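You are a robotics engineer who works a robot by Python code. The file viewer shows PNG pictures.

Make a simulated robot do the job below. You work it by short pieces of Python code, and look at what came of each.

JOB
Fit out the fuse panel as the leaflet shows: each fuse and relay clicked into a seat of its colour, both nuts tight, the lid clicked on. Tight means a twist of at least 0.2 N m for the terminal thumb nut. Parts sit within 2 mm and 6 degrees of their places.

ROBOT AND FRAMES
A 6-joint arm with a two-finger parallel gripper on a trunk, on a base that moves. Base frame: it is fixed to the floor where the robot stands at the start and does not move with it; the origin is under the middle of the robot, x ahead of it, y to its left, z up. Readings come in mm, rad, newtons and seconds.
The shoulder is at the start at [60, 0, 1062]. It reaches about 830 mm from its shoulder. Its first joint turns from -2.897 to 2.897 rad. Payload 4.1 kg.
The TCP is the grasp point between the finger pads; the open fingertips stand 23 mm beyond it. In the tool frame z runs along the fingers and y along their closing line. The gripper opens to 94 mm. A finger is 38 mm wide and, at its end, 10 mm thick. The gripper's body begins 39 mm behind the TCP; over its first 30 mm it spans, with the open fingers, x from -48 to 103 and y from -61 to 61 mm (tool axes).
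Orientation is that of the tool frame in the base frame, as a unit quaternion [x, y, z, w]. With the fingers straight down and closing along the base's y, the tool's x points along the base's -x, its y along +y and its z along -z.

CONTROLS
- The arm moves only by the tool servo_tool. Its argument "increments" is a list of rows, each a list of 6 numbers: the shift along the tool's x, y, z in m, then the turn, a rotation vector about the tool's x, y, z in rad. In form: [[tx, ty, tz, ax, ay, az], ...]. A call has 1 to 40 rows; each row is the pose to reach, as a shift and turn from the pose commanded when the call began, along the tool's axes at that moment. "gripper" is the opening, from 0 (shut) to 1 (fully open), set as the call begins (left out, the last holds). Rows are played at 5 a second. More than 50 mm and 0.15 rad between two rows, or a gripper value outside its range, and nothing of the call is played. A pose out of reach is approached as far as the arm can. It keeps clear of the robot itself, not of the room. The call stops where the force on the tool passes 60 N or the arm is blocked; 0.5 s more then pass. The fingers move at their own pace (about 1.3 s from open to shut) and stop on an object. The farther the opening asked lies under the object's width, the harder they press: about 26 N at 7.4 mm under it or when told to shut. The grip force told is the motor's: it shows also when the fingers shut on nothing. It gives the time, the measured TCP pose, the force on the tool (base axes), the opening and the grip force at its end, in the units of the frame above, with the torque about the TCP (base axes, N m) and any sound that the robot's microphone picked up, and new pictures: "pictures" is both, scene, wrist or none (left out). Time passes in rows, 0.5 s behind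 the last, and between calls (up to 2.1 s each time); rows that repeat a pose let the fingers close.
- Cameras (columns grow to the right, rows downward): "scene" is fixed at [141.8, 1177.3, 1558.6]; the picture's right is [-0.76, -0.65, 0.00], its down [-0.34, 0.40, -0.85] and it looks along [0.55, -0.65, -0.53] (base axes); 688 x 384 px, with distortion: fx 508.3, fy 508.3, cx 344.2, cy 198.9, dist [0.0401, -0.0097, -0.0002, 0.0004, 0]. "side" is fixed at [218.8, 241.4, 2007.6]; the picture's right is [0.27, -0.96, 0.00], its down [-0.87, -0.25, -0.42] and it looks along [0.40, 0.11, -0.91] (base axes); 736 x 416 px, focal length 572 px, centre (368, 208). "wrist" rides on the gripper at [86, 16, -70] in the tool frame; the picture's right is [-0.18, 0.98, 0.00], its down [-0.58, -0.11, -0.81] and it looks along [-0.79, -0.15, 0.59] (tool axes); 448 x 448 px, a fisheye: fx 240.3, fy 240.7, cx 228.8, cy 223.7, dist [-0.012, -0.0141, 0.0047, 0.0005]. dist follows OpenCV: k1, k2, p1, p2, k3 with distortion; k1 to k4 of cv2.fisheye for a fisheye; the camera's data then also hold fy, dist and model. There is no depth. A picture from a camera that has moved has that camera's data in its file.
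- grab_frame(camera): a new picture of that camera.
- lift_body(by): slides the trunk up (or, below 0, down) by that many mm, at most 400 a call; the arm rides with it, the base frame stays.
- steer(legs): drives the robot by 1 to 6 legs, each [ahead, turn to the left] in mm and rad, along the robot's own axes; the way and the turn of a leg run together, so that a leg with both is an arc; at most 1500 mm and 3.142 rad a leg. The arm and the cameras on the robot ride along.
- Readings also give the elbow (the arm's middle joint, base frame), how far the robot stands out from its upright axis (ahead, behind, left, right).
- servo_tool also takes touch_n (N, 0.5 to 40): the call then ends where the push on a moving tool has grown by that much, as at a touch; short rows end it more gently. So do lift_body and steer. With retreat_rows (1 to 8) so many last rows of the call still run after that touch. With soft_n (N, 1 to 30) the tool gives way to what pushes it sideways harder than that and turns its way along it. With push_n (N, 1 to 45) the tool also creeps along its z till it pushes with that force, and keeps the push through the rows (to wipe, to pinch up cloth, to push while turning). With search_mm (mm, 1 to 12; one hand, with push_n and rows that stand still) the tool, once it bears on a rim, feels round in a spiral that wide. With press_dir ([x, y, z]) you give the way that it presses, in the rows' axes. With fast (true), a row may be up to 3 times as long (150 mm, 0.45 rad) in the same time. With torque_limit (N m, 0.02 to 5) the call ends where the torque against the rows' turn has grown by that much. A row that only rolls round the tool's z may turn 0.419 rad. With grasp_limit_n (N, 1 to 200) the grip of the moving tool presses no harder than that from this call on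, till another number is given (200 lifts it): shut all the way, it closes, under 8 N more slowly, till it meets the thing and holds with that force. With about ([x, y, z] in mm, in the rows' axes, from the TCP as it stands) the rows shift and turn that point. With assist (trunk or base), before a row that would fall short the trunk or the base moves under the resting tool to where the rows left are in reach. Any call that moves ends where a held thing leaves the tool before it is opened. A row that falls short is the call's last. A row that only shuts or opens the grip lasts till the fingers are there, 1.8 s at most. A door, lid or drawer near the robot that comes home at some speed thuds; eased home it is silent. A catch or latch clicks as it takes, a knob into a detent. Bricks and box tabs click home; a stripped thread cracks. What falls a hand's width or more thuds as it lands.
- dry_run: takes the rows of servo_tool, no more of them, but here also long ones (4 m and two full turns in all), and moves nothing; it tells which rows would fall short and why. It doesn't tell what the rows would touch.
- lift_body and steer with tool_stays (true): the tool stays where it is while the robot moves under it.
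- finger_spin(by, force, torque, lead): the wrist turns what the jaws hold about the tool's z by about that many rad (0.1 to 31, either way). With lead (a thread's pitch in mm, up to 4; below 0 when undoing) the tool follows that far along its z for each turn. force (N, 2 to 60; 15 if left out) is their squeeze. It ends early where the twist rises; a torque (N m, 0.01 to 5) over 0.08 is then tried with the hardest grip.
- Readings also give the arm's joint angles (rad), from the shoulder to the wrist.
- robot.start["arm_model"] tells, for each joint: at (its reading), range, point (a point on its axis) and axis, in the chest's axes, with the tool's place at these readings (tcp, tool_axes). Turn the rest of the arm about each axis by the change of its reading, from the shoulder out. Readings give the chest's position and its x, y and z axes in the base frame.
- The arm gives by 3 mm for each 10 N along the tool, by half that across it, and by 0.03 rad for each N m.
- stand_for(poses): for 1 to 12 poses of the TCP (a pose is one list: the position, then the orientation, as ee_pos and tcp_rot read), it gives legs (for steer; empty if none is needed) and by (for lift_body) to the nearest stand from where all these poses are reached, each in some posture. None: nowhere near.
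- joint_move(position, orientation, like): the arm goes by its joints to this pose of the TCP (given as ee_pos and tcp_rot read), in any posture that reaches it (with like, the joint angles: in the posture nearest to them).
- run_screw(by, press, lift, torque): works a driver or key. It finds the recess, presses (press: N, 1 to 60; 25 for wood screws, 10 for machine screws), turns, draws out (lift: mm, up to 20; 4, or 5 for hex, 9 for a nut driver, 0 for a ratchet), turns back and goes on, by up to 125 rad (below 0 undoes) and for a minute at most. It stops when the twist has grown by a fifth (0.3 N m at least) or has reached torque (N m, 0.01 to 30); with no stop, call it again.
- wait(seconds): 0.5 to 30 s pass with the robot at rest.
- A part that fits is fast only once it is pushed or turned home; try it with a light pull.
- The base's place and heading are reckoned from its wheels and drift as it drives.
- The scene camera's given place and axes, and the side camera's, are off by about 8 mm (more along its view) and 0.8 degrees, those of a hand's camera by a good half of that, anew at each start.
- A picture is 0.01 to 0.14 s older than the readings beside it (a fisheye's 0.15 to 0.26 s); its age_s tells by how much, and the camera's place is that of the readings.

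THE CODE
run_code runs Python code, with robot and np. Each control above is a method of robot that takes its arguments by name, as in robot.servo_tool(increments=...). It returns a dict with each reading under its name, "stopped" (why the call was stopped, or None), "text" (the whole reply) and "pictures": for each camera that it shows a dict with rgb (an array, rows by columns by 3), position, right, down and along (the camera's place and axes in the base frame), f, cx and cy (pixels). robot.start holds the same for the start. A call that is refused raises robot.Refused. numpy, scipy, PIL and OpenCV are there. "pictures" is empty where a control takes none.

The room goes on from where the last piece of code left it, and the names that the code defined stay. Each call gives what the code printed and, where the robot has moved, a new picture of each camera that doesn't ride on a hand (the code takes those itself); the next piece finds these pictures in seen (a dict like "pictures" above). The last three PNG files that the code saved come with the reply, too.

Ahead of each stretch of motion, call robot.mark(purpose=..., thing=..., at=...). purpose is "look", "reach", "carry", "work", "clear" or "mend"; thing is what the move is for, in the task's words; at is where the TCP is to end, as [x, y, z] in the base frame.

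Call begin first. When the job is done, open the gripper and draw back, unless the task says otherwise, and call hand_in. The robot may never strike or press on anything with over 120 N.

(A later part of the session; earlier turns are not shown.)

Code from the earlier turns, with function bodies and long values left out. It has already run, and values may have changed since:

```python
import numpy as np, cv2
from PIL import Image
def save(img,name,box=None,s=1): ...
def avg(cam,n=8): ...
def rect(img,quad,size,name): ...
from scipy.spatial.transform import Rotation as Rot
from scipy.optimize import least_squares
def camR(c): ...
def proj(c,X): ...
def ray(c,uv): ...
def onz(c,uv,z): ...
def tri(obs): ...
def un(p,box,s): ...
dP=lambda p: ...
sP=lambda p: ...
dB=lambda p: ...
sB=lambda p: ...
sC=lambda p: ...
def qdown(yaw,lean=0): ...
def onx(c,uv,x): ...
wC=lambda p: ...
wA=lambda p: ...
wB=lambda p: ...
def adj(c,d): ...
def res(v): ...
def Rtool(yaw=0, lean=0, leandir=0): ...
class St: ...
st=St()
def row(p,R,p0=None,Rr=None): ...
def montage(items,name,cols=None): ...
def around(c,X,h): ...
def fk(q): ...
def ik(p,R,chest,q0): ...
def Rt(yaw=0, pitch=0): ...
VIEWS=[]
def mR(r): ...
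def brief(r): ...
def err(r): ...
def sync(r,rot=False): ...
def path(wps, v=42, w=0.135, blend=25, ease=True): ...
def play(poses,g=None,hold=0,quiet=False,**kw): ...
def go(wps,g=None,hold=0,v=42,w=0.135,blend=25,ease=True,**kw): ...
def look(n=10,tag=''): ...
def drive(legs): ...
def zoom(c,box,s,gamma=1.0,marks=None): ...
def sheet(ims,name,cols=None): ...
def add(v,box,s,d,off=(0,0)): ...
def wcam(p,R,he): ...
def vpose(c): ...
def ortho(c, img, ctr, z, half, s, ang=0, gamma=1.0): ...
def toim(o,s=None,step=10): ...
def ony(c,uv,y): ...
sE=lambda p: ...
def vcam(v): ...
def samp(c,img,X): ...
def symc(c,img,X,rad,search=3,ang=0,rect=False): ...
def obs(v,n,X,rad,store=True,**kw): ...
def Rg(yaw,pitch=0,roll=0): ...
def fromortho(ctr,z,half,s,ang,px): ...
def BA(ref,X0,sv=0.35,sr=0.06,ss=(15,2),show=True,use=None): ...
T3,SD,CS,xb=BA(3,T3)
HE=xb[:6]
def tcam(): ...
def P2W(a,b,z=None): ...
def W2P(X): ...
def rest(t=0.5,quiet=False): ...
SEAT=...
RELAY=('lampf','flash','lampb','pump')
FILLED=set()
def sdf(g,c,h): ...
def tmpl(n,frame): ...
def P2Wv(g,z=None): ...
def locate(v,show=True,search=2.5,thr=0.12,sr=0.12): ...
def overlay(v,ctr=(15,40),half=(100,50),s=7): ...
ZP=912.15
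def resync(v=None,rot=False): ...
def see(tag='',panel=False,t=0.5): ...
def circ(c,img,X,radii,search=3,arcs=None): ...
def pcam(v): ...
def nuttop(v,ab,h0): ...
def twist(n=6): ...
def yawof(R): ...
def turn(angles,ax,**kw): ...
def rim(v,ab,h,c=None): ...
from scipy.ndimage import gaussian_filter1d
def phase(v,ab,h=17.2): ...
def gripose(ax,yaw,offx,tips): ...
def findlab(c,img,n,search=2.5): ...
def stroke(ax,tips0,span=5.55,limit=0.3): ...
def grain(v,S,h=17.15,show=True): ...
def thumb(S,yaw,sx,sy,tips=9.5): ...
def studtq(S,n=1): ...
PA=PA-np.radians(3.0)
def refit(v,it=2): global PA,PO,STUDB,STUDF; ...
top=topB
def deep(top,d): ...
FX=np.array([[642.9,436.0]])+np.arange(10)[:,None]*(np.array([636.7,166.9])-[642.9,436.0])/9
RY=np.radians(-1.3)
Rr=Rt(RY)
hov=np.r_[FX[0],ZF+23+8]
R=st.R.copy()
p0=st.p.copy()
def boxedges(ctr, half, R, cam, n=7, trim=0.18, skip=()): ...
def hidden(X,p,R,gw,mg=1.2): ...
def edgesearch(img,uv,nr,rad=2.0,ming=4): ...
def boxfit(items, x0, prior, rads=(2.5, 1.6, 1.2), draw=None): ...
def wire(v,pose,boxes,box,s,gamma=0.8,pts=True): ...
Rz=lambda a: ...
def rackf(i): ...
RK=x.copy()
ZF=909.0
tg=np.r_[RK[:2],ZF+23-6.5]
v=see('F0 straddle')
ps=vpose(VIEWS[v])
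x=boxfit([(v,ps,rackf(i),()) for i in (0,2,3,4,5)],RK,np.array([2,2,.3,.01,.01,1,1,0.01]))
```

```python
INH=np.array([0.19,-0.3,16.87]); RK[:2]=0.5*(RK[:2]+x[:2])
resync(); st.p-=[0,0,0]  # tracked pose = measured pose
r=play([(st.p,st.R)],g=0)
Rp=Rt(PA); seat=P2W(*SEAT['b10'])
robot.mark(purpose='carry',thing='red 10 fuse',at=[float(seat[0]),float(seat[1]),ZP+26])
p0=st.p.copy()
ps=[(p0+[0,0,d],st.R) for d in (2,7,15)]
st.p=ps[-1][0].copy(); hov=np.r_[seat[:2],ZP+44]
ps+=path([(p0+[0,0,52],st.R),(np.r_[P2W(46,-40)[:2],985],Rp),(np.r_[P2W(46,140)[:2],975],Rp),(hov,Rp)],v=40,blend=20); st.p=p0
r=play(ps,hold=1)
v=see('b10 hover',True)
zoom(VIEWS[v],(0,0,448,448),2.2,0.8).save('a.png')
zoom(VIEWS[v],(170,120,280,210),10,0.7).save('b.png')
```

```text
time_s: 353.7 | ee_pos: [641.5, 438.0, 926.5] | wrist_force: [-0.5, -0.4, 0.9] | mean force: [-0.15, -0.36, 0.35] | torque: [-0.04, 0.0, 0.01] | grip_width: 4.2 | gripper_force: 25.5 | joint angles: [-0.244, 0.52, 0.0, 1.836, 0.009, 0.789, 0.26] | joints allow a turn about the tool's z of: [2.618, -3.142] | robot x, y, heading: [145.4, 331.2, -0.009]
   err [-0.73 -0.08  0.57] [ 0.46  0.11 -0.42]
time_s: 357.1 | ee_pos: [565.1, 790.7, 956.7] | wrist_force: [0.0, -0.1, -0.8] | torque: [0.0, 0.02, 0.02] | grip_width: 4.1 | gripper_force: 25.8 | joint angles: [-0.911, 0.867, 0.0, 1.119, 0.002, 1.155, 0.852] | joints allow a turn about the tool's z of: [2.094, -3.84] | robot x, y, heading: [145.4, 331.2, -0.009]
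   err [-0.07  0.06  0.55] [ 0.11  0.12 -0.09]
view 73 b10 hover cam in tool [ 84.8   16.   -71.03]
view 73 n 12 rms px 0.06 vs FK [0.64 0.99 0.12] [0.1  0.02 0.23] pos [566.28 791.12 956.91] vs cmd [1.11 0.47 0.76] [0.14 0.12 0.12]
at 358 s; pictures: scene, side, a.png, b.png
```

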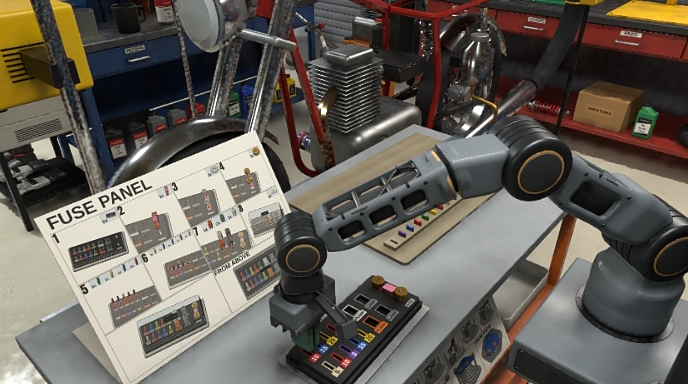

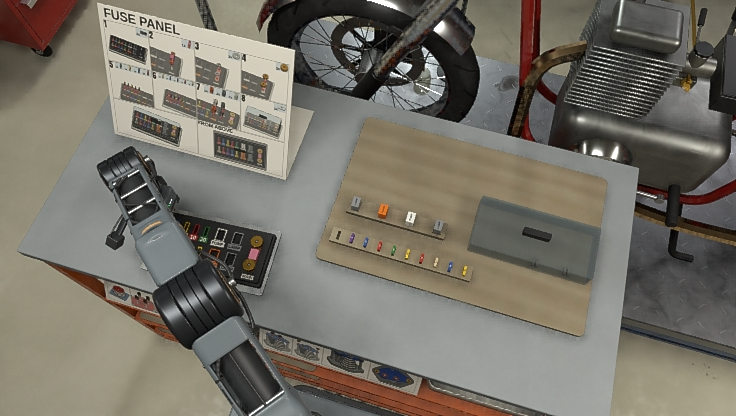

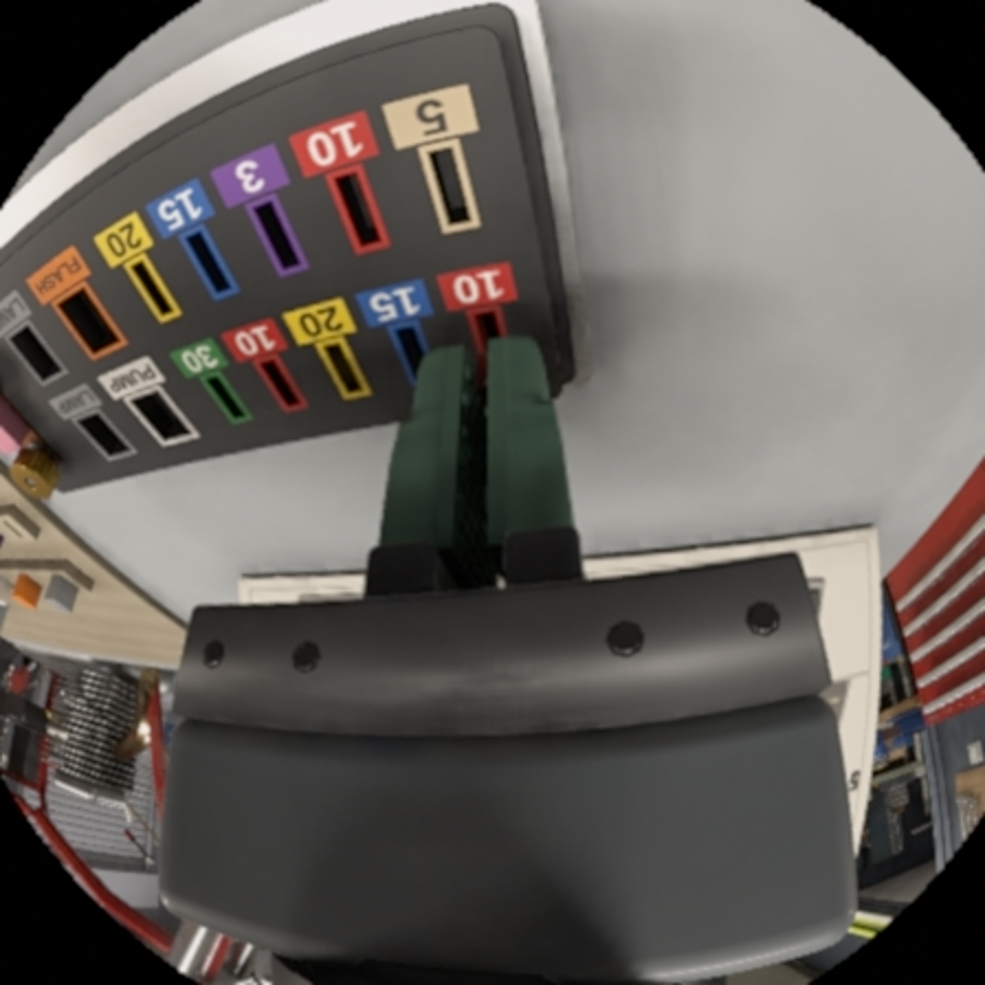

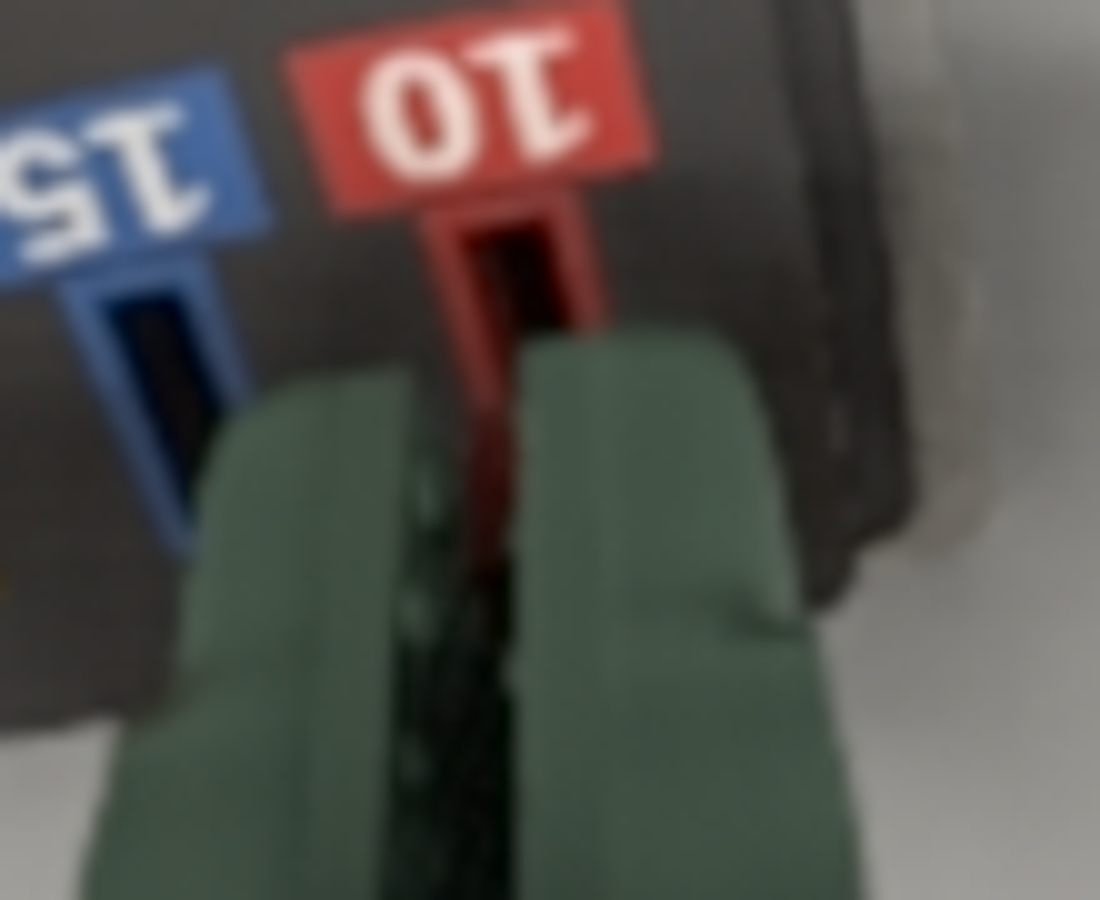

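```python
v=73; c=pcam(v)
o=ortho(c,VIEWS[v]['rgb'],P2W(20,140),ZP,(30,42),14,PA,0.7); toim(o,14,5).save('a.png')
print('cam',W2P(c['position']),c['position'][2]-ZP)
for vv,names in ((73,('f5','f10','f3','b20','b10b')),(70,('lampf','flash','f20','b30')),(65,('f20','f15','lampf'))):
  if vv==65: continue
  c=pcam(vv)
  for n in names:
    a0,b0=SEAT[n]; img=VIEWS[vv]['rgb']
    s=np.arange(-16,16,0.1); out=[]
    for ax,w in ((0,1.2),(1,6)):
        g=np.array([[(a0+t,b0+u) if ax==0 else (a0+u,b0+t) for t in s] for u in np.linspace(-w,w,7)])
        I=np.array([samp(c,img,P2Wv(q)) for q in g]).mean(0).max(1); d=np.gradient(gaussian_filter1d(I,2))
        h=((9.5,11.8),(2.6,5))[ax] if n not in RELAY else ((11.3,13.5),(7.8,10.1))[ax]
        e=[]
        for t0,sg in ((-h[1],1),(-h[0],-1),(h[0],1),(h[1],-1)):
            m=abs(s-t0)<1.2; dd=np.clip(sg*d[m],0,None); dd=np.clip(dd-0.6*dd.max(),0,None); e.append((dd*s[m]).sum()/(dd.sum()+1e-9))
        out.append(np.round(e,2))
    print(vv,n,'a',out[0],'b',out[1])
```

```text
cam [-40.74 174.37] 114.94813684193798
73 f5 a [-11.41  -9.75   9.37  11.44] b [-4.52 -2.54  2.62  4.53]
73 f10 a [-11.31  -9.67   9.35  11.47] b [-4.55 -2.53  2.63  4.55]
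73 f3 a [-11.27  -9.61   9.39  11.42] b [-4.52 -2.48  2.51  4.51]
73 b20 a [-11.39  -9.57   9.09  11.57] b [-4.71 -2.46  2.39  4.71]
73 b10b a [-11.45  -9.51   9.05  11.69] b [-4.9  -2.28  2.24  4.86]
70 lampf a [-13.38 -11.84  11.36  13.39] b [-9.99 -8.17  8.03 10.05]
70 flash a [-13.33 -11.67  11.38  13.55] b [-10.16  -8.     7.81  10.23]
70 f20 a [-11.28  -9.56   9.42  11.63] b [-4.83 -2.21  2.19  4.84]
70 b30 a [-11.26  -9.33   9.15  11.99] b [-5.03 -2.19  2.1   4.91]
at 358 s; pictures: a.png
```

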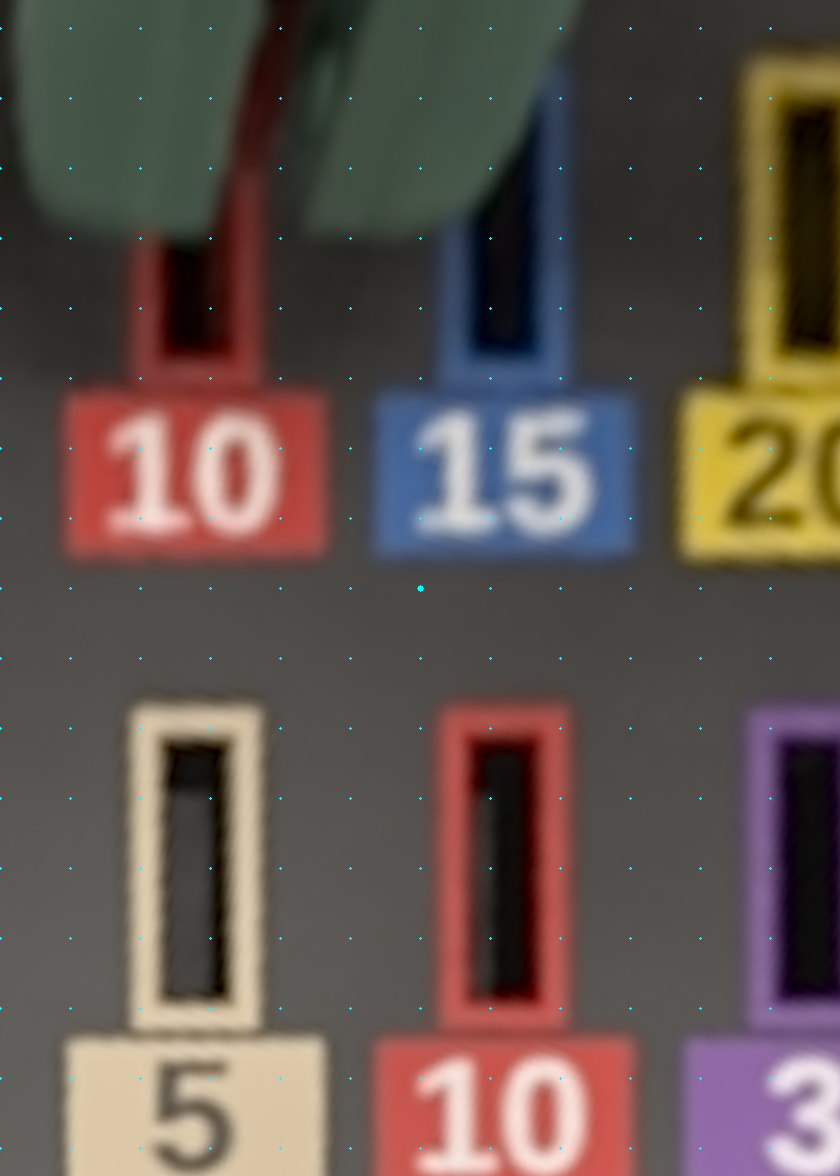

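```python
def fusein(v,n,inh=None):
    p,R=VIEWS[v]['pose']; inh=INH if inh is None else inh
    X=p+R@[inh[0],inh[1],30]; d=W2P(X)-SEAT[n]
    print('fuse vs seat',d,'TCP h',round(p[2]-ZP,2),'top h',round(p[2]-inh[2]-ZP,2),'tips',round(p[2]-23-ZP,2),'rot',np.degrees(Rot.from_matrix(R@Rp.T).as_rotvec())); return d
d=fusein(73,'b10')+[0.1,0]
resync(); cor=-(Rz(PA)[:2,:2]@d)*0.85
p0=st.p.copy(); q=np.r_[p0[:2]+cor,0]
robot.mark(purpose='work',thing='red 10 fuse',at=[float(q[0]),float(q[1]),ZP+26])
r=play([(q+[0,0,z],Rp) for z in np.arange(p0[2]-3,ZP+24.9,-2.8)],touch_n=4)
v=see('b10 touch',True); fusein(v,'b10'); print(st.last['mean force'])
```

```text
fuse vs seat [0.88 0.19] TCP h 44.76 top h 27.89 tips 21.76 rot [0.14 0.12 0.12]
time_s: 359.3 | ee_pos: [562.8, 790.5, 944.6] | wrist_force: [-2.4, -2.5, -1.5] | torque: [-0.07, 0.06, 0.01] | grip_width: 4.1 | gripper_force: 26.2 | joint angles: [-0.913, 0.881, 0.0, 1.131, 0.003, 1.134, 0.852] | joints allow a turn about the tool's z of: [2.094, -3.84] | robot x, y, heading: [145.4, 331.2, -0.009] | stopped in row 6: the force on the tool changed by as much as was asked; the commanded pose now lies on the row's line, as far along as the tool got
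   err [0. 0. 0.] [-0.24  0.22 -0.09]
view 74 b10 touch cam in tool [ 84.    16.57 -70.72]
view 74 n 11 rms px 0.07 vs FK [ 0.48  0.59 -0.48] [0.05 0.04 0.31] pos [564.65 790.99 944.66] vs cmd [1.85 0.49 0.06] [-0.05  0.31  0.17]
fuse vs seat [-0.86  0.05] TCP h 32.51 top h 15.64 tips 9.51 rot [-0.05  0.31  0.17]
[-2.28, -1.68, -1.96]
at 360 s; pictures: scene, side
```

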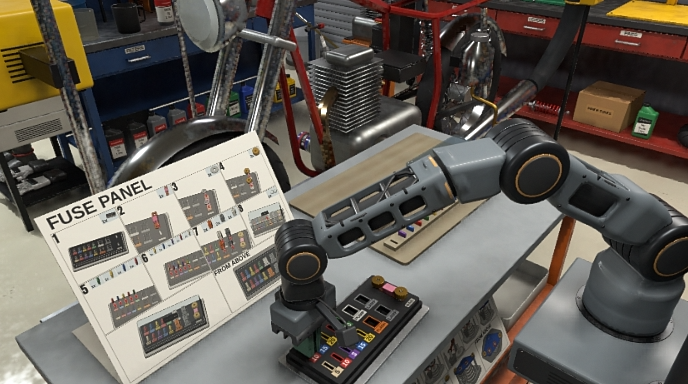

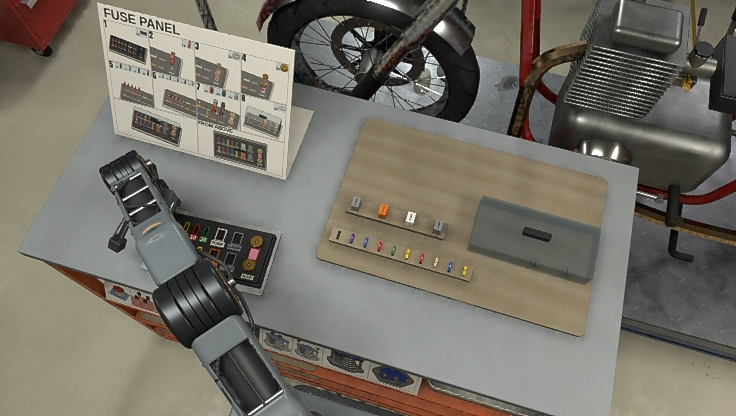

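```python
zoom(VIEWS[74],(170,120,280,210),10,0.7).save('b.png')
resync()
r=play([(st.p+[-0.15,-0.15,-z],Rp) for z in np.arange(1.5,9.1,1.5)],touch_n=9)
v=see('b10 touch2',True); fusein(v,'b10'); print(st.last['mean force'])
zoom(VIEWS[v],(170,120,280,210),10,0.7).save('a.png')
```

```text
time_s: 361.7 | ee_pos: [563.7, 790.9, 942.2] | wrist_force: [-4.0, -0.3, 0.2] | torque: [-0.04, 0.14, 0.06] | grip_width: 4.1 | gripper_force: 26.1 | joint angles: [-0.911, 0.885, 0.0, 1.134, 0.005, 1.126, 0.848] | joints allow a turn about the tool's z of: [2.094, -3.84] | robot x, y, heading: [145.4, 331.2, -0.009] | stopped in row 6: the force on the tool changed by as much as was asked; the commanded pose now lies on the row's line, as far along as the tool got
   err [0. 0. 0.] [ 0.1   0.35 -0.09]
view 75 b10 touch2 cam in tool [ 86.63  15.23 -69.95]
view 75 n 11 rms px 0.08 vs FK [-0.19  0.9  -0.19] [0.09 0.02 0.27] pos [564.69 790.84 941.65] vs cmd [ 0.99 -0.06 -0.55] [0.09 0.34 0.19]
fuse vs seat [-0.83 -0.02] TCP h 29.5 top h 12.63 tips 6.5 rot [0.09 0.34 0.19]
[-4.09, -0.75, 0.29]
at 362 s; pictures: scene, side, b.png, a.png
```

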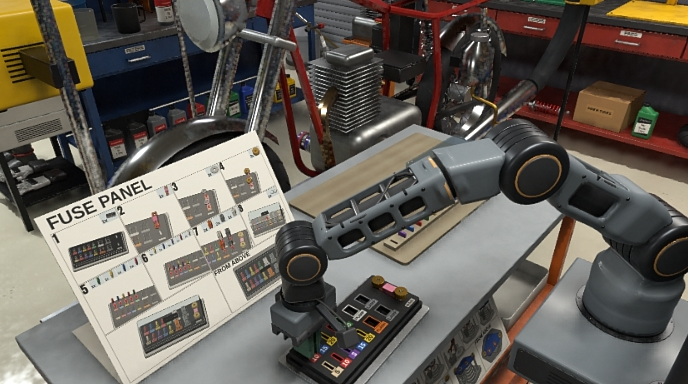

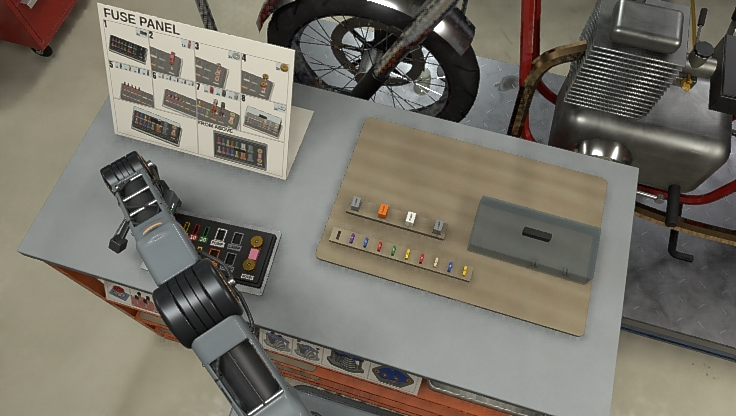

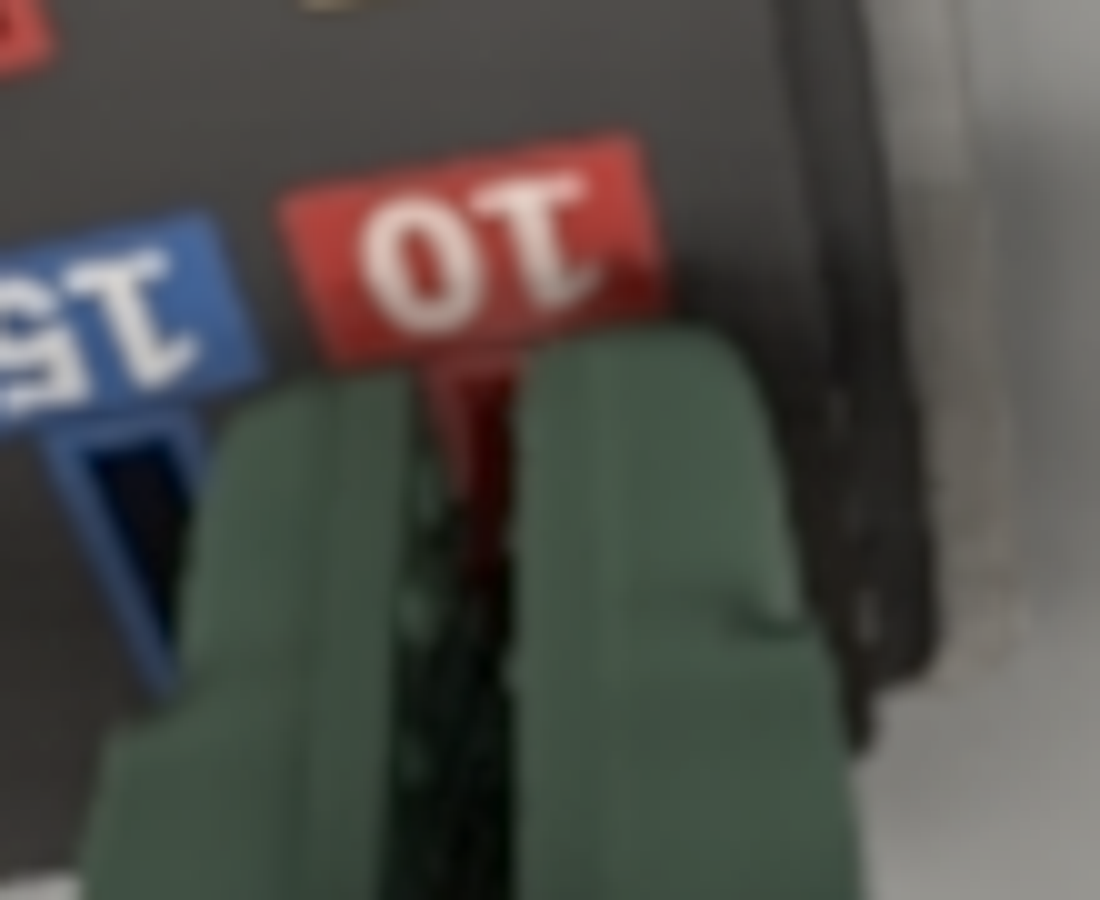

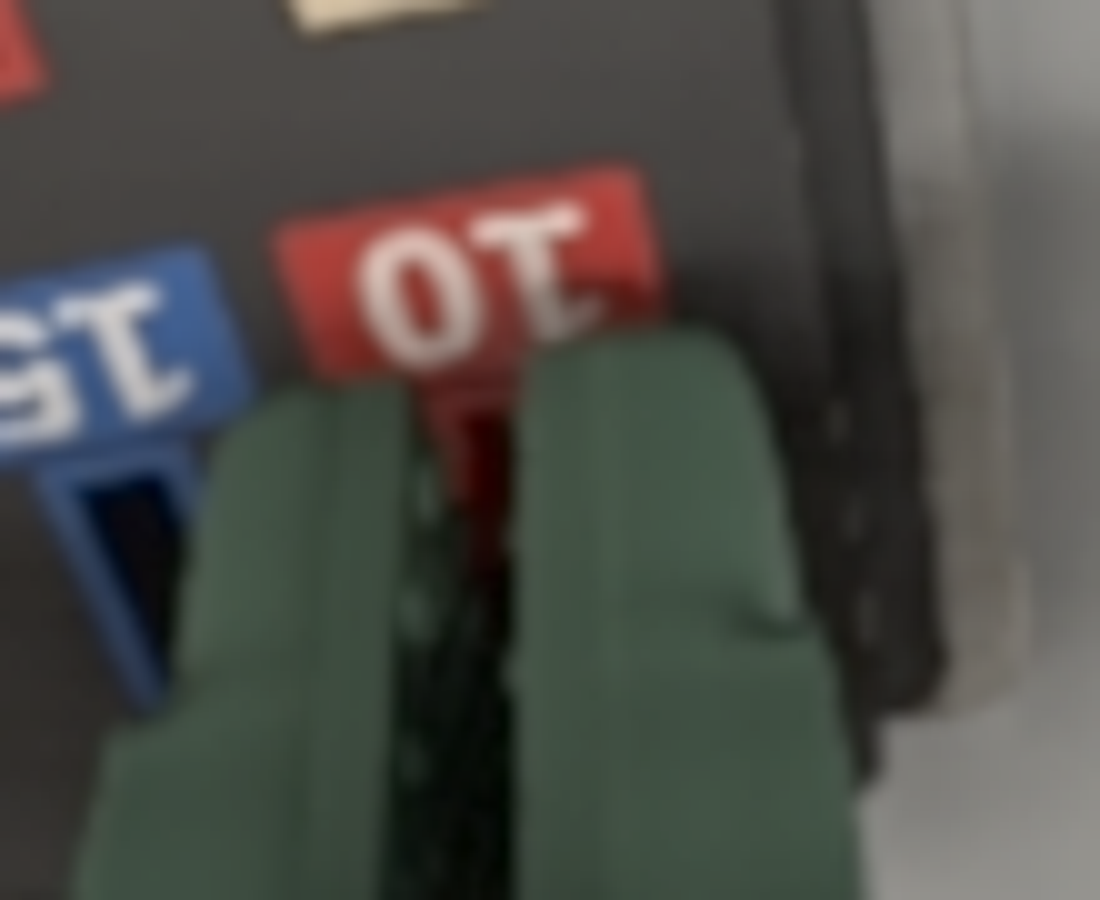

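```python
resync()
r=play([(st.p+[-1.3,-0.3,-z],Rp) for z in (2.5,5,7.5,9.5,10.5)],hold=1)
v=see('b10 push',True); fusein(v,'b10'); print(st.last['mean force'])
zoom(VIEWS[v],(170,120,280,210),10,0.6).save('a.png')
```

```text
time_s: 363.5 | ee_pos: [563.7, 790.0, 937.2] | wrist_force: [-2.5, -0.9, 11.6] | torque: [0.01, 0.08, 0.01] | grip_width: 4.1 | gripper_force: 26.2 | joint angles: [-0.913, 0.888, 0.0, 1.145, 0.003, 1.105, 0.85] | joints allow a turn about the tool's z of: [2.094, -3.84] | robot x, y, heading: [145.4, 331.2, -0.009] | heard: snap
   err [ 0.31 -0.54  6.05] [ 0.24 -0.22  0.03]
view 76 b10 push cam in tool [ 85.57  15.9  -70.89]
view 76 n 11 rms px 0.08 vs FK [0.31 0.29 0.23] [ 0.14 -0.01  0.22] pos [564.47 790.67 937.4 ] vs cmd [1.08 0.13 6.24] [0.35 0.02 0.19]
fuse vs seat [-0.89 -0.05] TCP h 25.25 top h 8.38 tips 2.25 rot [0.35 0.02 0.19]
[-2.2, -0.65, 10.96]
at 364 s; pictures: scene, side, a.png
```

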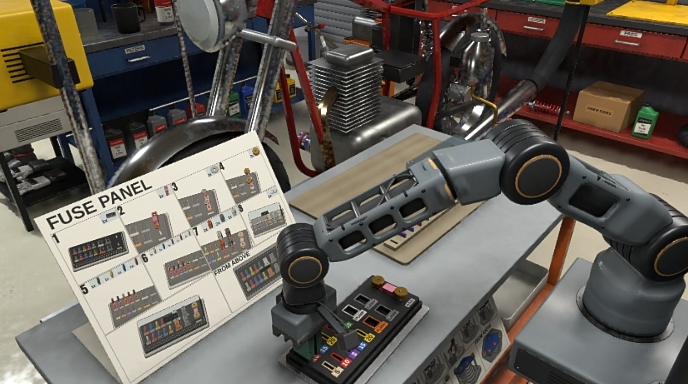

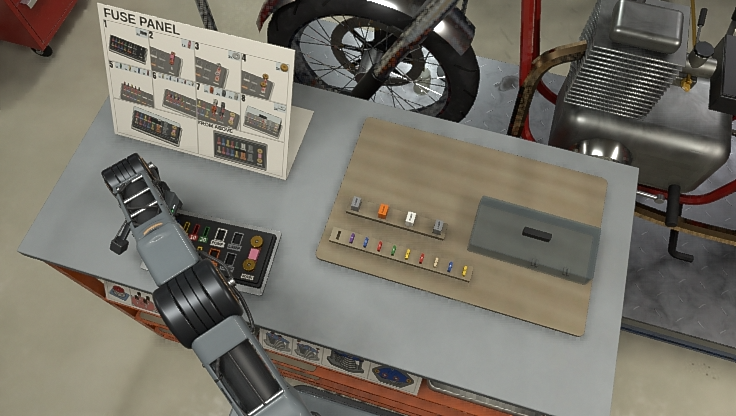

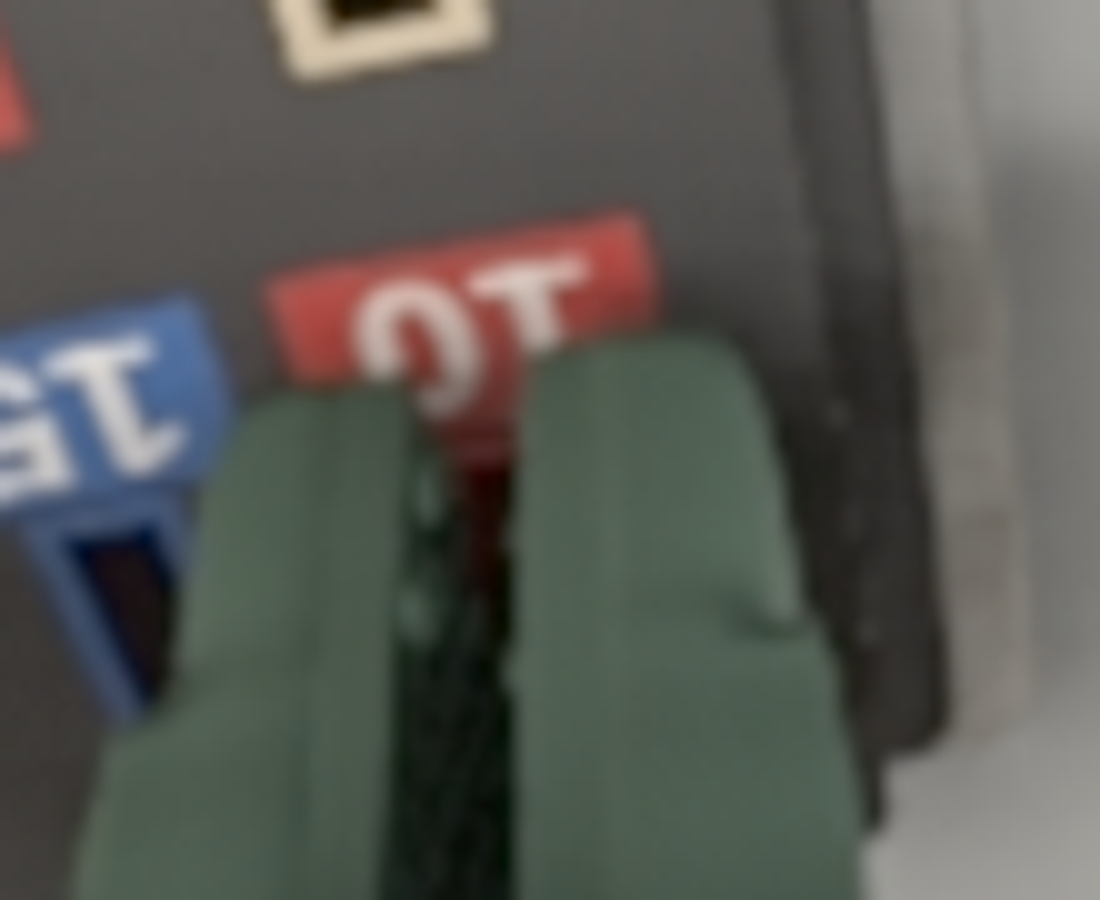

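```python
pz=VIEWS[-1]['pose'][0][2]
r=play([(np.r_[st.p[:2],pz-2],Rp),(np.r_[st.p[:2],pz+1.8],Rp)],hold=2)
c=look(n=5,tag='b10 pull'); v=len(VIEWS)-1; locate(v); fusein(v,'b10')
```

```text
time_s: 364.9 | ee_pos: [563.9, 790.1, 937.7] | wrist_force: [-2.3, 1.2, -5.2] | mean force: [-1.62, 2.52, -4.9] | torque: [0.09, 0.06, -0.01] | grip_width: 4.1 | gripper_force: 26.0 | joint angles: [-0.911, 0.885, 0.0, 1.145, 0.005, 1.114, 0.848] | joints allow a turn about the tool's z of: [2.094, -3.84] | robot x, y, heading: [145.4, 331.2, -0.009]
   err [ 0.51 -0.44 -1.5 ] [ 0.11  0.23 -0.09]
view 77 b10 pull cam in tool [ 85.78  15.48 -70.43]
view 77 n 11 rms px 0.07 vs FK [ 0.42  1.68 -0.61] [0.1  0.   0.27] pos [564.64 790.76 937.73] vs cmd [ 1.24  0.22 -1.47] [0.15 0.29 0.19]
fuse vs seat [-0.87 -0.07] TCP h 25.58 top h 8.71 tips 2.58 rot [0.15 0.29 0.19]
at 365 s; pictures: scene, side
```

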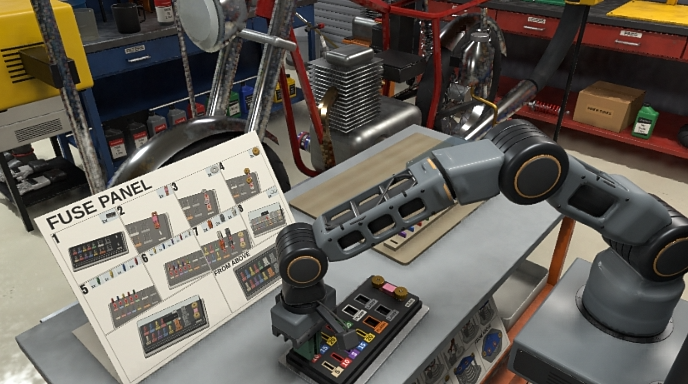

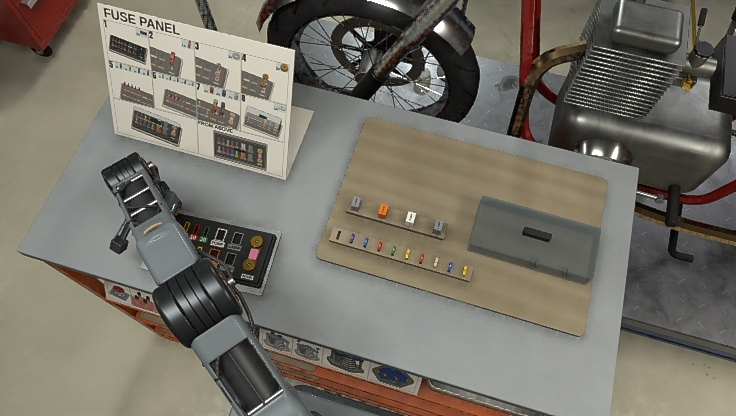

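```python
FILLED.add('b10'); GONE={0}
NAMES=['red 10 fuse','purple 3 fuse','blue 15 fuse','red 10 fuse','green 30 fuse','yellow 20 fuse','red 10 fuse','tan 5 fuse','blue 15 fuse','yellow 20 fuse']
def fpos(i): return rackf(i)(RK)[0][:2]
def leave_to(xy,ztcp,Rn,thing,prev,g=13,zt=972,gat=None):
    # open, rise out, and flow over to a hover pose
    robot.mark(purpose='clear',thing=prev,at=[float(st.p[0]),float(st.p[1]),float(zt)])
    play([(st.p-[0,0,1.0],st.R)],g=g,quiet=True,hold=0)
    robot.mark(purpose='reach',thing=thing,at=[float(xy[0]),float(xy[1]),float(ztcp-14)])
    p0=st.p.copy(); ps=[(p0+[0,0,d],st.R) for d in (4,12)]; st.p=ps[-1][0].copy()
    hov=np.r_[xy,ztcp]; u=(hov-p0)[:2]; L=np.linalg.norm(u); u/=L
    ps+=path([(np.r_[p0[:2]+u*8,zt-6],st.R),(np.r_[p0[:2]+u*60,zt],st.R),(np.r_[xy-u*70,zt-4],Rn),(np.r_[xy-u*4,ztcp+14],Rn),(hov,Rn)],v=42,blend=16); st.p=p0
    return play(ps,hold=1,quiet=True)
def slotf(i):
    def fn(x):
        R=Rz(np.radians(x[2])); return np.array([x[0],x[1],x[6]])-R[:,1]*x[7]*i,np.array([SL[0],SL[1],0.01])/2,R
    return fn
SL=[19.4,5.6]
def fitfuse(v,i,draw=False,slots=True):
    ps=vpose(VIEWS[v])
    def me(x):
        c,h,R=rackf(i)(x); return c+[x[8],x[9],0],h,R
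    items=[(v,ps,me,())]+[(v,ps,rackf(j),()) for j in range(10) if j!=i and j not in GONE and abs(j-i)<=4]
    if slots: items+=[(v,ps,slotf(j),((2,-1,-1),(2,-1,1),(2,1,-1),(2,1,1),(0,-1,-1),(0,1,-1),(1,-1,-1),(1,1,-1))) for j in GONE if abs(j-i)<=3]
    x0=np.r_[RK,0,0]; x0[3:5]=18.2,4.73
    x=boxfit(items,x0,np.array([2,2,.25,.01,.01,.6,.6,.01,.3,.3]),rads=(3,2.2,1.5,1.2))
    c,h,R=me(x); top=c+[0,0,h[2]]; t=ps[1].T@(top-ps[0])
    print('fuse',i,'top',top,'own off',x[8:],'z',x[5:7],'rms',round(boxfit.rms,2),boxfit.n,'in tool',t)
    if draw: return top,t,wire(v,ps,[f(x) for _,_,f,_ in items],(60,100,400,250),3.5)
    return top,t
r=leave_to(fpos(2),ZF+23+8,Rr,NAMES[2],NAMES[0]); brief(r)
v=see('F2 hover'); top,t,im=fitfuse(v,2,True); im.save('a.png')
```

```text
time_s: 369.7 | ee_pos: [640.2, 376.7, 939.0] | wrist_force: [-0.1, -0.3, 0.1] | torque: [0.0, -0.06, 0.01] | grip_width: 13.1 | gripper_force: 0.1 | joint angles: [-0.112, 0.464, 0.0, 1.878, 0.003, 0.798, 0.126] | joints allow a turn about the tool's z of: [2.793, -3.142] | robot x, y, heading: [145.4, 331.2, -0.009]
view 78 F2 hover cam in tool [ 85.1   17.54 -70.6 ]
FK [641.29 377.54 939.16] vs cmd [ 0.54 -0.18 -0.84] [ 0.13 -0.08 -0.  ] ee [-0.55 -1.12 -1.2 ] F [0.13, 0.07, -0.11]
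fuse 2 top [640.9  377.63 909.14] own off [-0.18  0.01] z [909.14 898.96] rms 0.39 268 in tool [ 0.43  0.02 30.02]
at 370 s; pictures: scene, side, a.png
```

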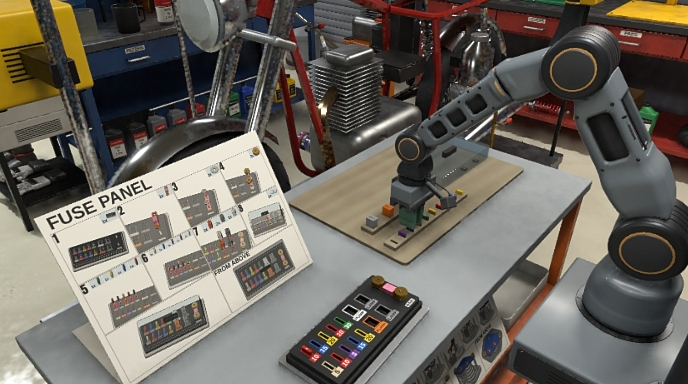

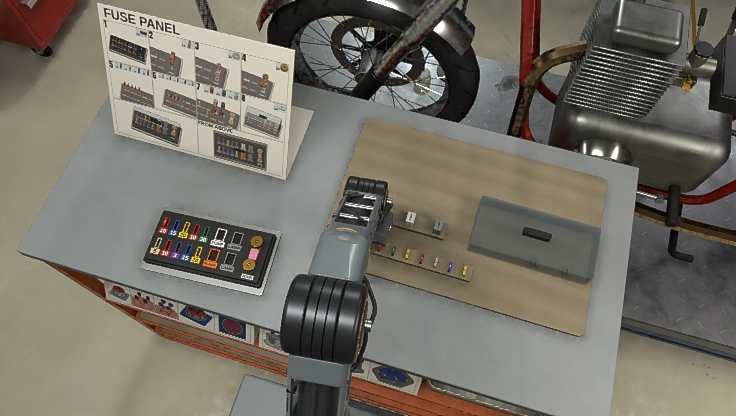

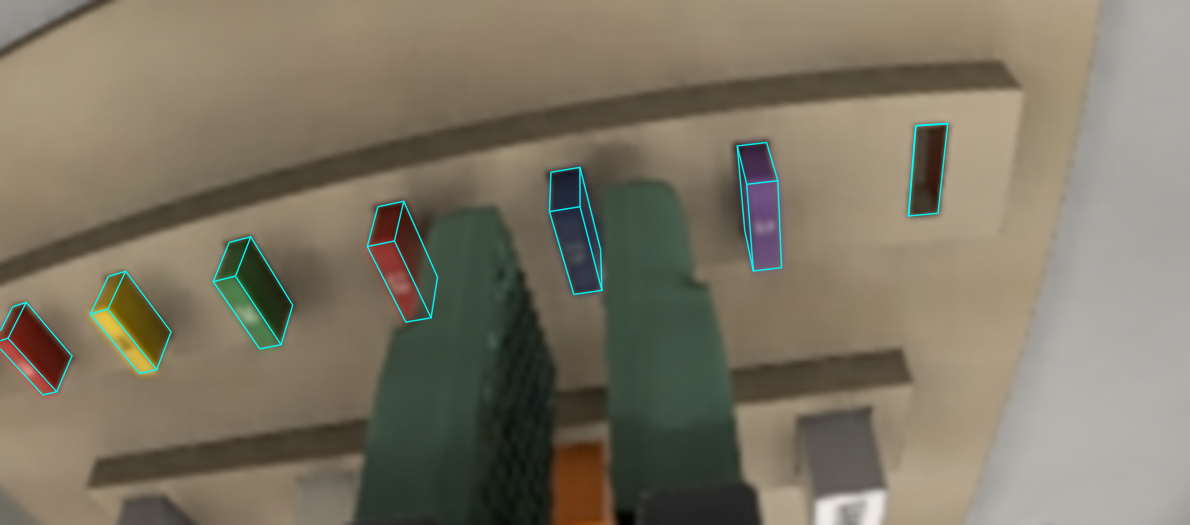

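```python
AOFF=np.array([-0.65,0.0])
def pickfuse(i,top):
    global INH
    resync(); tg=top+Rr@[0,0.3,0]+[0,0,16.9]
    play([(np.r_[st.p[:2]+0.6*(tg[:2]-st.p[:2]),st.p[2]-3],Rr),(np.r_[tg[:2],tg[2]+5.5],Rr),(np.r_[tg[:2],tg[2]+1.5],Rr),(tg,Rr)],hold=1,quiet=True)
    v=see('straddle %d'%i); top,t=fitfuse(v,i)
    assert abs(t[0])<2 and abs(t[1]+0.3)<1.4 and 15.5<t[2]<18.5, t
    resync(); r=play([(st.p,st.R)],g=0,quiet=True); print('grip',r['grip_width'],r['gripper_force'],r['mean force'])
    assert 3.5<r['grip_width']<5.2
    INH=np.array([t[0],-0.3,t[2]]); GONE.add(i)
def carryfuse(i,n):
    seat=P2W(*(np.array(SEAT[n])+AOFF+[INH[0],0.3]))
    robot.mark(purpose='carry',thing=NAMES[i],at=[float(seat[0]),float(seat[1]),ZP+26])
    p0=st.p.copy(); ps=[(p0+[0,0,d],st.R) for d in (2,7,15)]
    st.p=ps[-1][0].copy(); hov=np.r_[seat[:2],ZP+44]; u=(hov-p0)[:2]; u/=np.linalg.norm(u)
    ps+=path([(np.r_[p0[:2]+u*4,965],st.R),(np.r_[p0[:2]+u*70,982],Rp),(np.r_[hov[:2]-u*70,982],Rp),(np.r_[hov[:2]-u*5,971],Rp),(hov,Rp)],v=42,blend=16); st.p=p0
    r=play(ps,hold=1,quiet=True); print('carry',r['stopped'],r['grip_width'],'heard' in r['text'])
    v=see(n+' hover',True); d=fusein(v,n)-AOFF; return v,d
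pickfuse(2,top)
v,d=carryfuse(2,'b15')
zoom(VIEWS[v],(60,40,400,280),3,0.8).save('a.png')
```

```text
view 79 straddle 2 cam in tool [ 85.27  16.44 -70.4 ]
FK [640.28 377.86 925.58] vs cmd [-0.63 -0.08 -0.46] [ 0.13 -0.08 -0.  ] ee [-1.5  -1.03 -0.14] F [0.02, -0.48, -0.03]
fuse 2 top [641.03 377.75 908.76] own off [-0.35  0.12] z [908.76 898.77] rms 0.42 265 in tool [-0.73 -0.13 16.82]
grip 3.9 26.0 [0.09, 0.1, -0.07]
carry None 3.8 False
view 80 b15 hover cam in tool [ 86.99  15.57 -71.02]
view 80 n 13 rms px 0.08 vs FK [ 0.47  0.48 -0.92] [0.03 0.03 0.29] pos [565.14 766.89 958.08] vs cmd [ 0.15 -2.01  1.93] [ 0.33  0.25 -0.08]
fuse vs seat [-0.73 -1.83] TCP h 45.93 top h 29.12 tips 22.93 rot [ 0.33  0.25 -0.08]
at 377 s; pictures: scene, side, a.png
```

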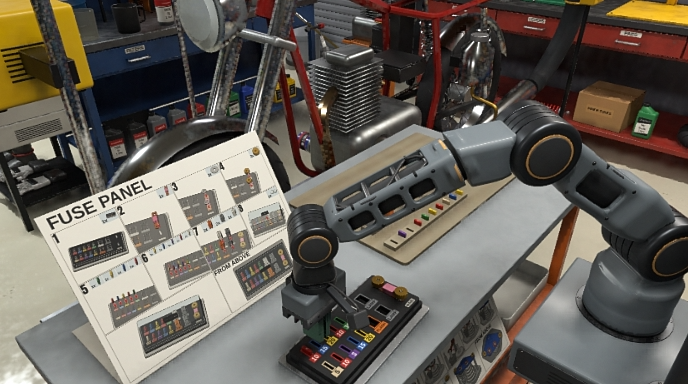

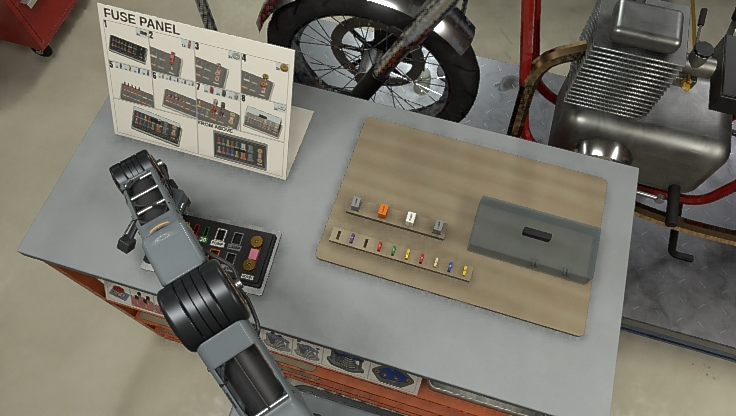

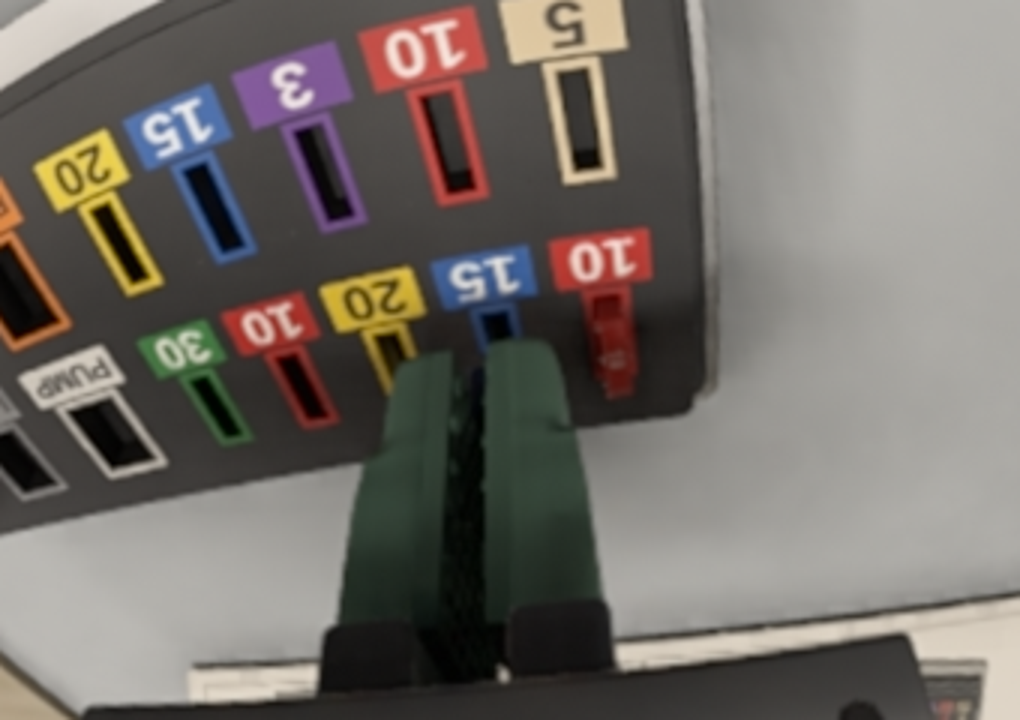

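```python
def heard(r): return [l for l in r['text'].split('\n') if l.startswith('heard')]
def toph(v): return VIEWS[v]['pose'][0][2]-INH[2]-ZP
def insert(n,thing,v,d,h1=21.0,h2=12.6,depth=10.8,fmin=6,aoff=None):
    aoff=AOFF if aoff is None else aoff; R2=Rz(PA)[:2,:2]
    resync(); p0=st.p.copy(); q=p0[:2]-R2@d*0.75; z1=ZP+INH[2]+h1
    robot.mark(purpose='work',thing=thing,at=[float(q[0]),float(q[1]),float(ZP+INH[2]+9)])
    m=max(2,int(np.ceil((p0[2]-z1)/2.8)))
    r=play([(np.r_[q,p0[2]+(z1-p0[2])*k/m],Rp) for k in range(1,m+1)],touch_n=4,quiet=True)
    v=see(n+' near',True); d=fusein(v,n)-aoff
    if r['stopped']: print(r['stopped']); return False
    if abs(d).max()>1.5: print('too far off'); return False
    resync(); p0=st.p.copy(); q=p0[:2]-R2@d*0.85; z2=ZP+INH[2]+h2
    zs=np.r_[p0[2]-0.7,np.linspace(p0[2]-2,z2,5)]
    r=play([(np.r_[q,z],Rp) for z in zs],touch_n=7,quiet=True); print('enter',r['stopped'],r['wrist_force'],heard(r))
    v=see(n+' in',True); d=fusein(v,n)-aoff; F=np.array(st.last['mean force']); print('F',F)
    if toph(v)>h2+3.2: print('not in'); return False
    return press(n,v,F,h2,depth,fmin)
def press(n,v,F,h2,depth,fmin):
    resync(); p0=st.p.copy(); dd=depth+(toph(v)-h2)-0.45*max(F[2],0); lat=np.clip(F[:2]*0.3,-1.2,1.2)
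    r=play([(p0+np.r_[lat,-z*dd],Rp) for z in (0.24,0.48,0.72,0.9,1.0)],hold=2,quiet=True); hd=heard(r)
    c=look(n=5,tag=n+' pressed'); v=len(VIEWS)-1; locate(v,show=False); fusein(v,n); print('press',r['mean force'],hd,r['stopped'])
    if not hd: return False
    pz=VIEWS[v]['pose'][0][2]
    r=play([(np.r_[st.p[:2],pz-2],Rp),(np.r_[st.p[:2],pz+1.5],Rp)],hold=2,quiet=True)
    c=look(n=5,tag=n+' pull'); v=len(VIEWS)-1; locate(v,show=False); up=VIEWS[v]['pose'][0][2]-pz; print('pull',r['mean force'],heard(r),'rose',round(up,2))
    ok=up<0.9 and r['mean force'][2]<-1.2
    if ok: FILLED.add(n)
    return ok
print(insert('b15',NAMES[2],v,d))
```

```text
view 81 b15 near cam in tool [ 85.11  15.93 -68.93]
view 81 n 13 rms px 0.07 vs FK [ 0.72  0.67 -0.22] [ 0.09 -0.01  0.25] pos [566.48 770.16 949.06] vs cmd [ 1.35  1.89 -0.91] [ 0.3   0.28 -0.06]
fuse vs seat [0.77 1.34] TCP h 36.91 top h 20.09 tips 13.91 rot [ 0.3   0.28 -0.06]
enter None [-1.2, -2.8, 3.0] []
view 82 b15 in cam in tool [ 85.09  16.29 -71.52]
view 82 n 12 rms px 0.08 vs FK [ 0.73  0.14 -0.09] [ 0.06 -0.03  0.19] pos [565.19 768.94 943.52] vs cmd [-0.15 -0.02  1.95] [ 0.14  0.37 -0.07]
fuse vs seat [-0.64  0.11] TCP h 31.37 top h 14.55 tips 8.37 rot [ 0.14  0.37 -0.07]
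F [-1.68 -2.1   2.82]
view 83 b15 pressed cam in tool [ 85.65  15.43 -71.72]
fuse vs seat [-0.71  0.01] TCP h 24.81 top h 8.0 tips 1.81 rot [ 0.56 -0.07 -0.05]
press [0.14, -0.54, 10.17] ['heard: snap'] None
view 84 b15 pull cam in tool [ 85.83  15.39 -71.6 ]
pull [1.7, 1.0, 0.21] [] rose 0.04
False
at 383 s; pictures: scene, side
```

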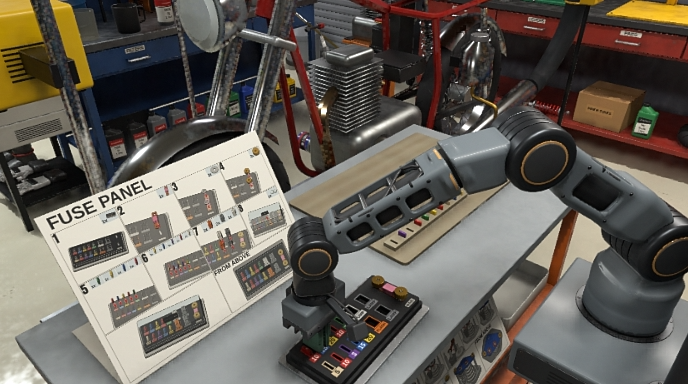

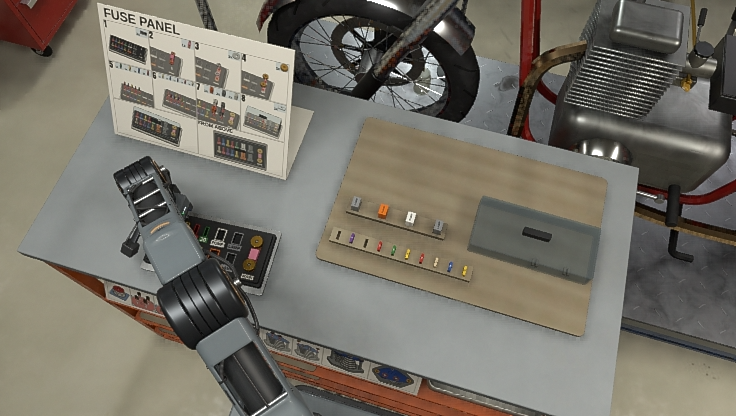

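```python
pz=VIEWS[-1]['pose'][0][2]
r=play([(st.p+[0.4,0.3,1.8],Rp)],hold=2,quiet=True)
c=look(n=5,tag='b15 pull'); v=len(VIEWS)-1; locate(v); print(r['mean force'],heard(r),VIEWS[v]['pose'][0][2]-pz, st.p-VIEWS[v]['pose'][0])
```

```text
view 85 b15 pull cam in tool [ 85.74  17.2  -72.56]
view 85 n 12 rms px 0.09 vs FK [ 0.52  0.98 -0.51] [0.08 0.01 0.31] pos [565.03 768.85 937.13] vs cmd [-0.06  0.25 -3.13] [ 0.11  0.18 -0.07]
[1.92, -1.57, -3.75] [] 0.1352299791775522 [ 0.06 -0.25  3.13]
at 384 s; pictures: scene, side
```

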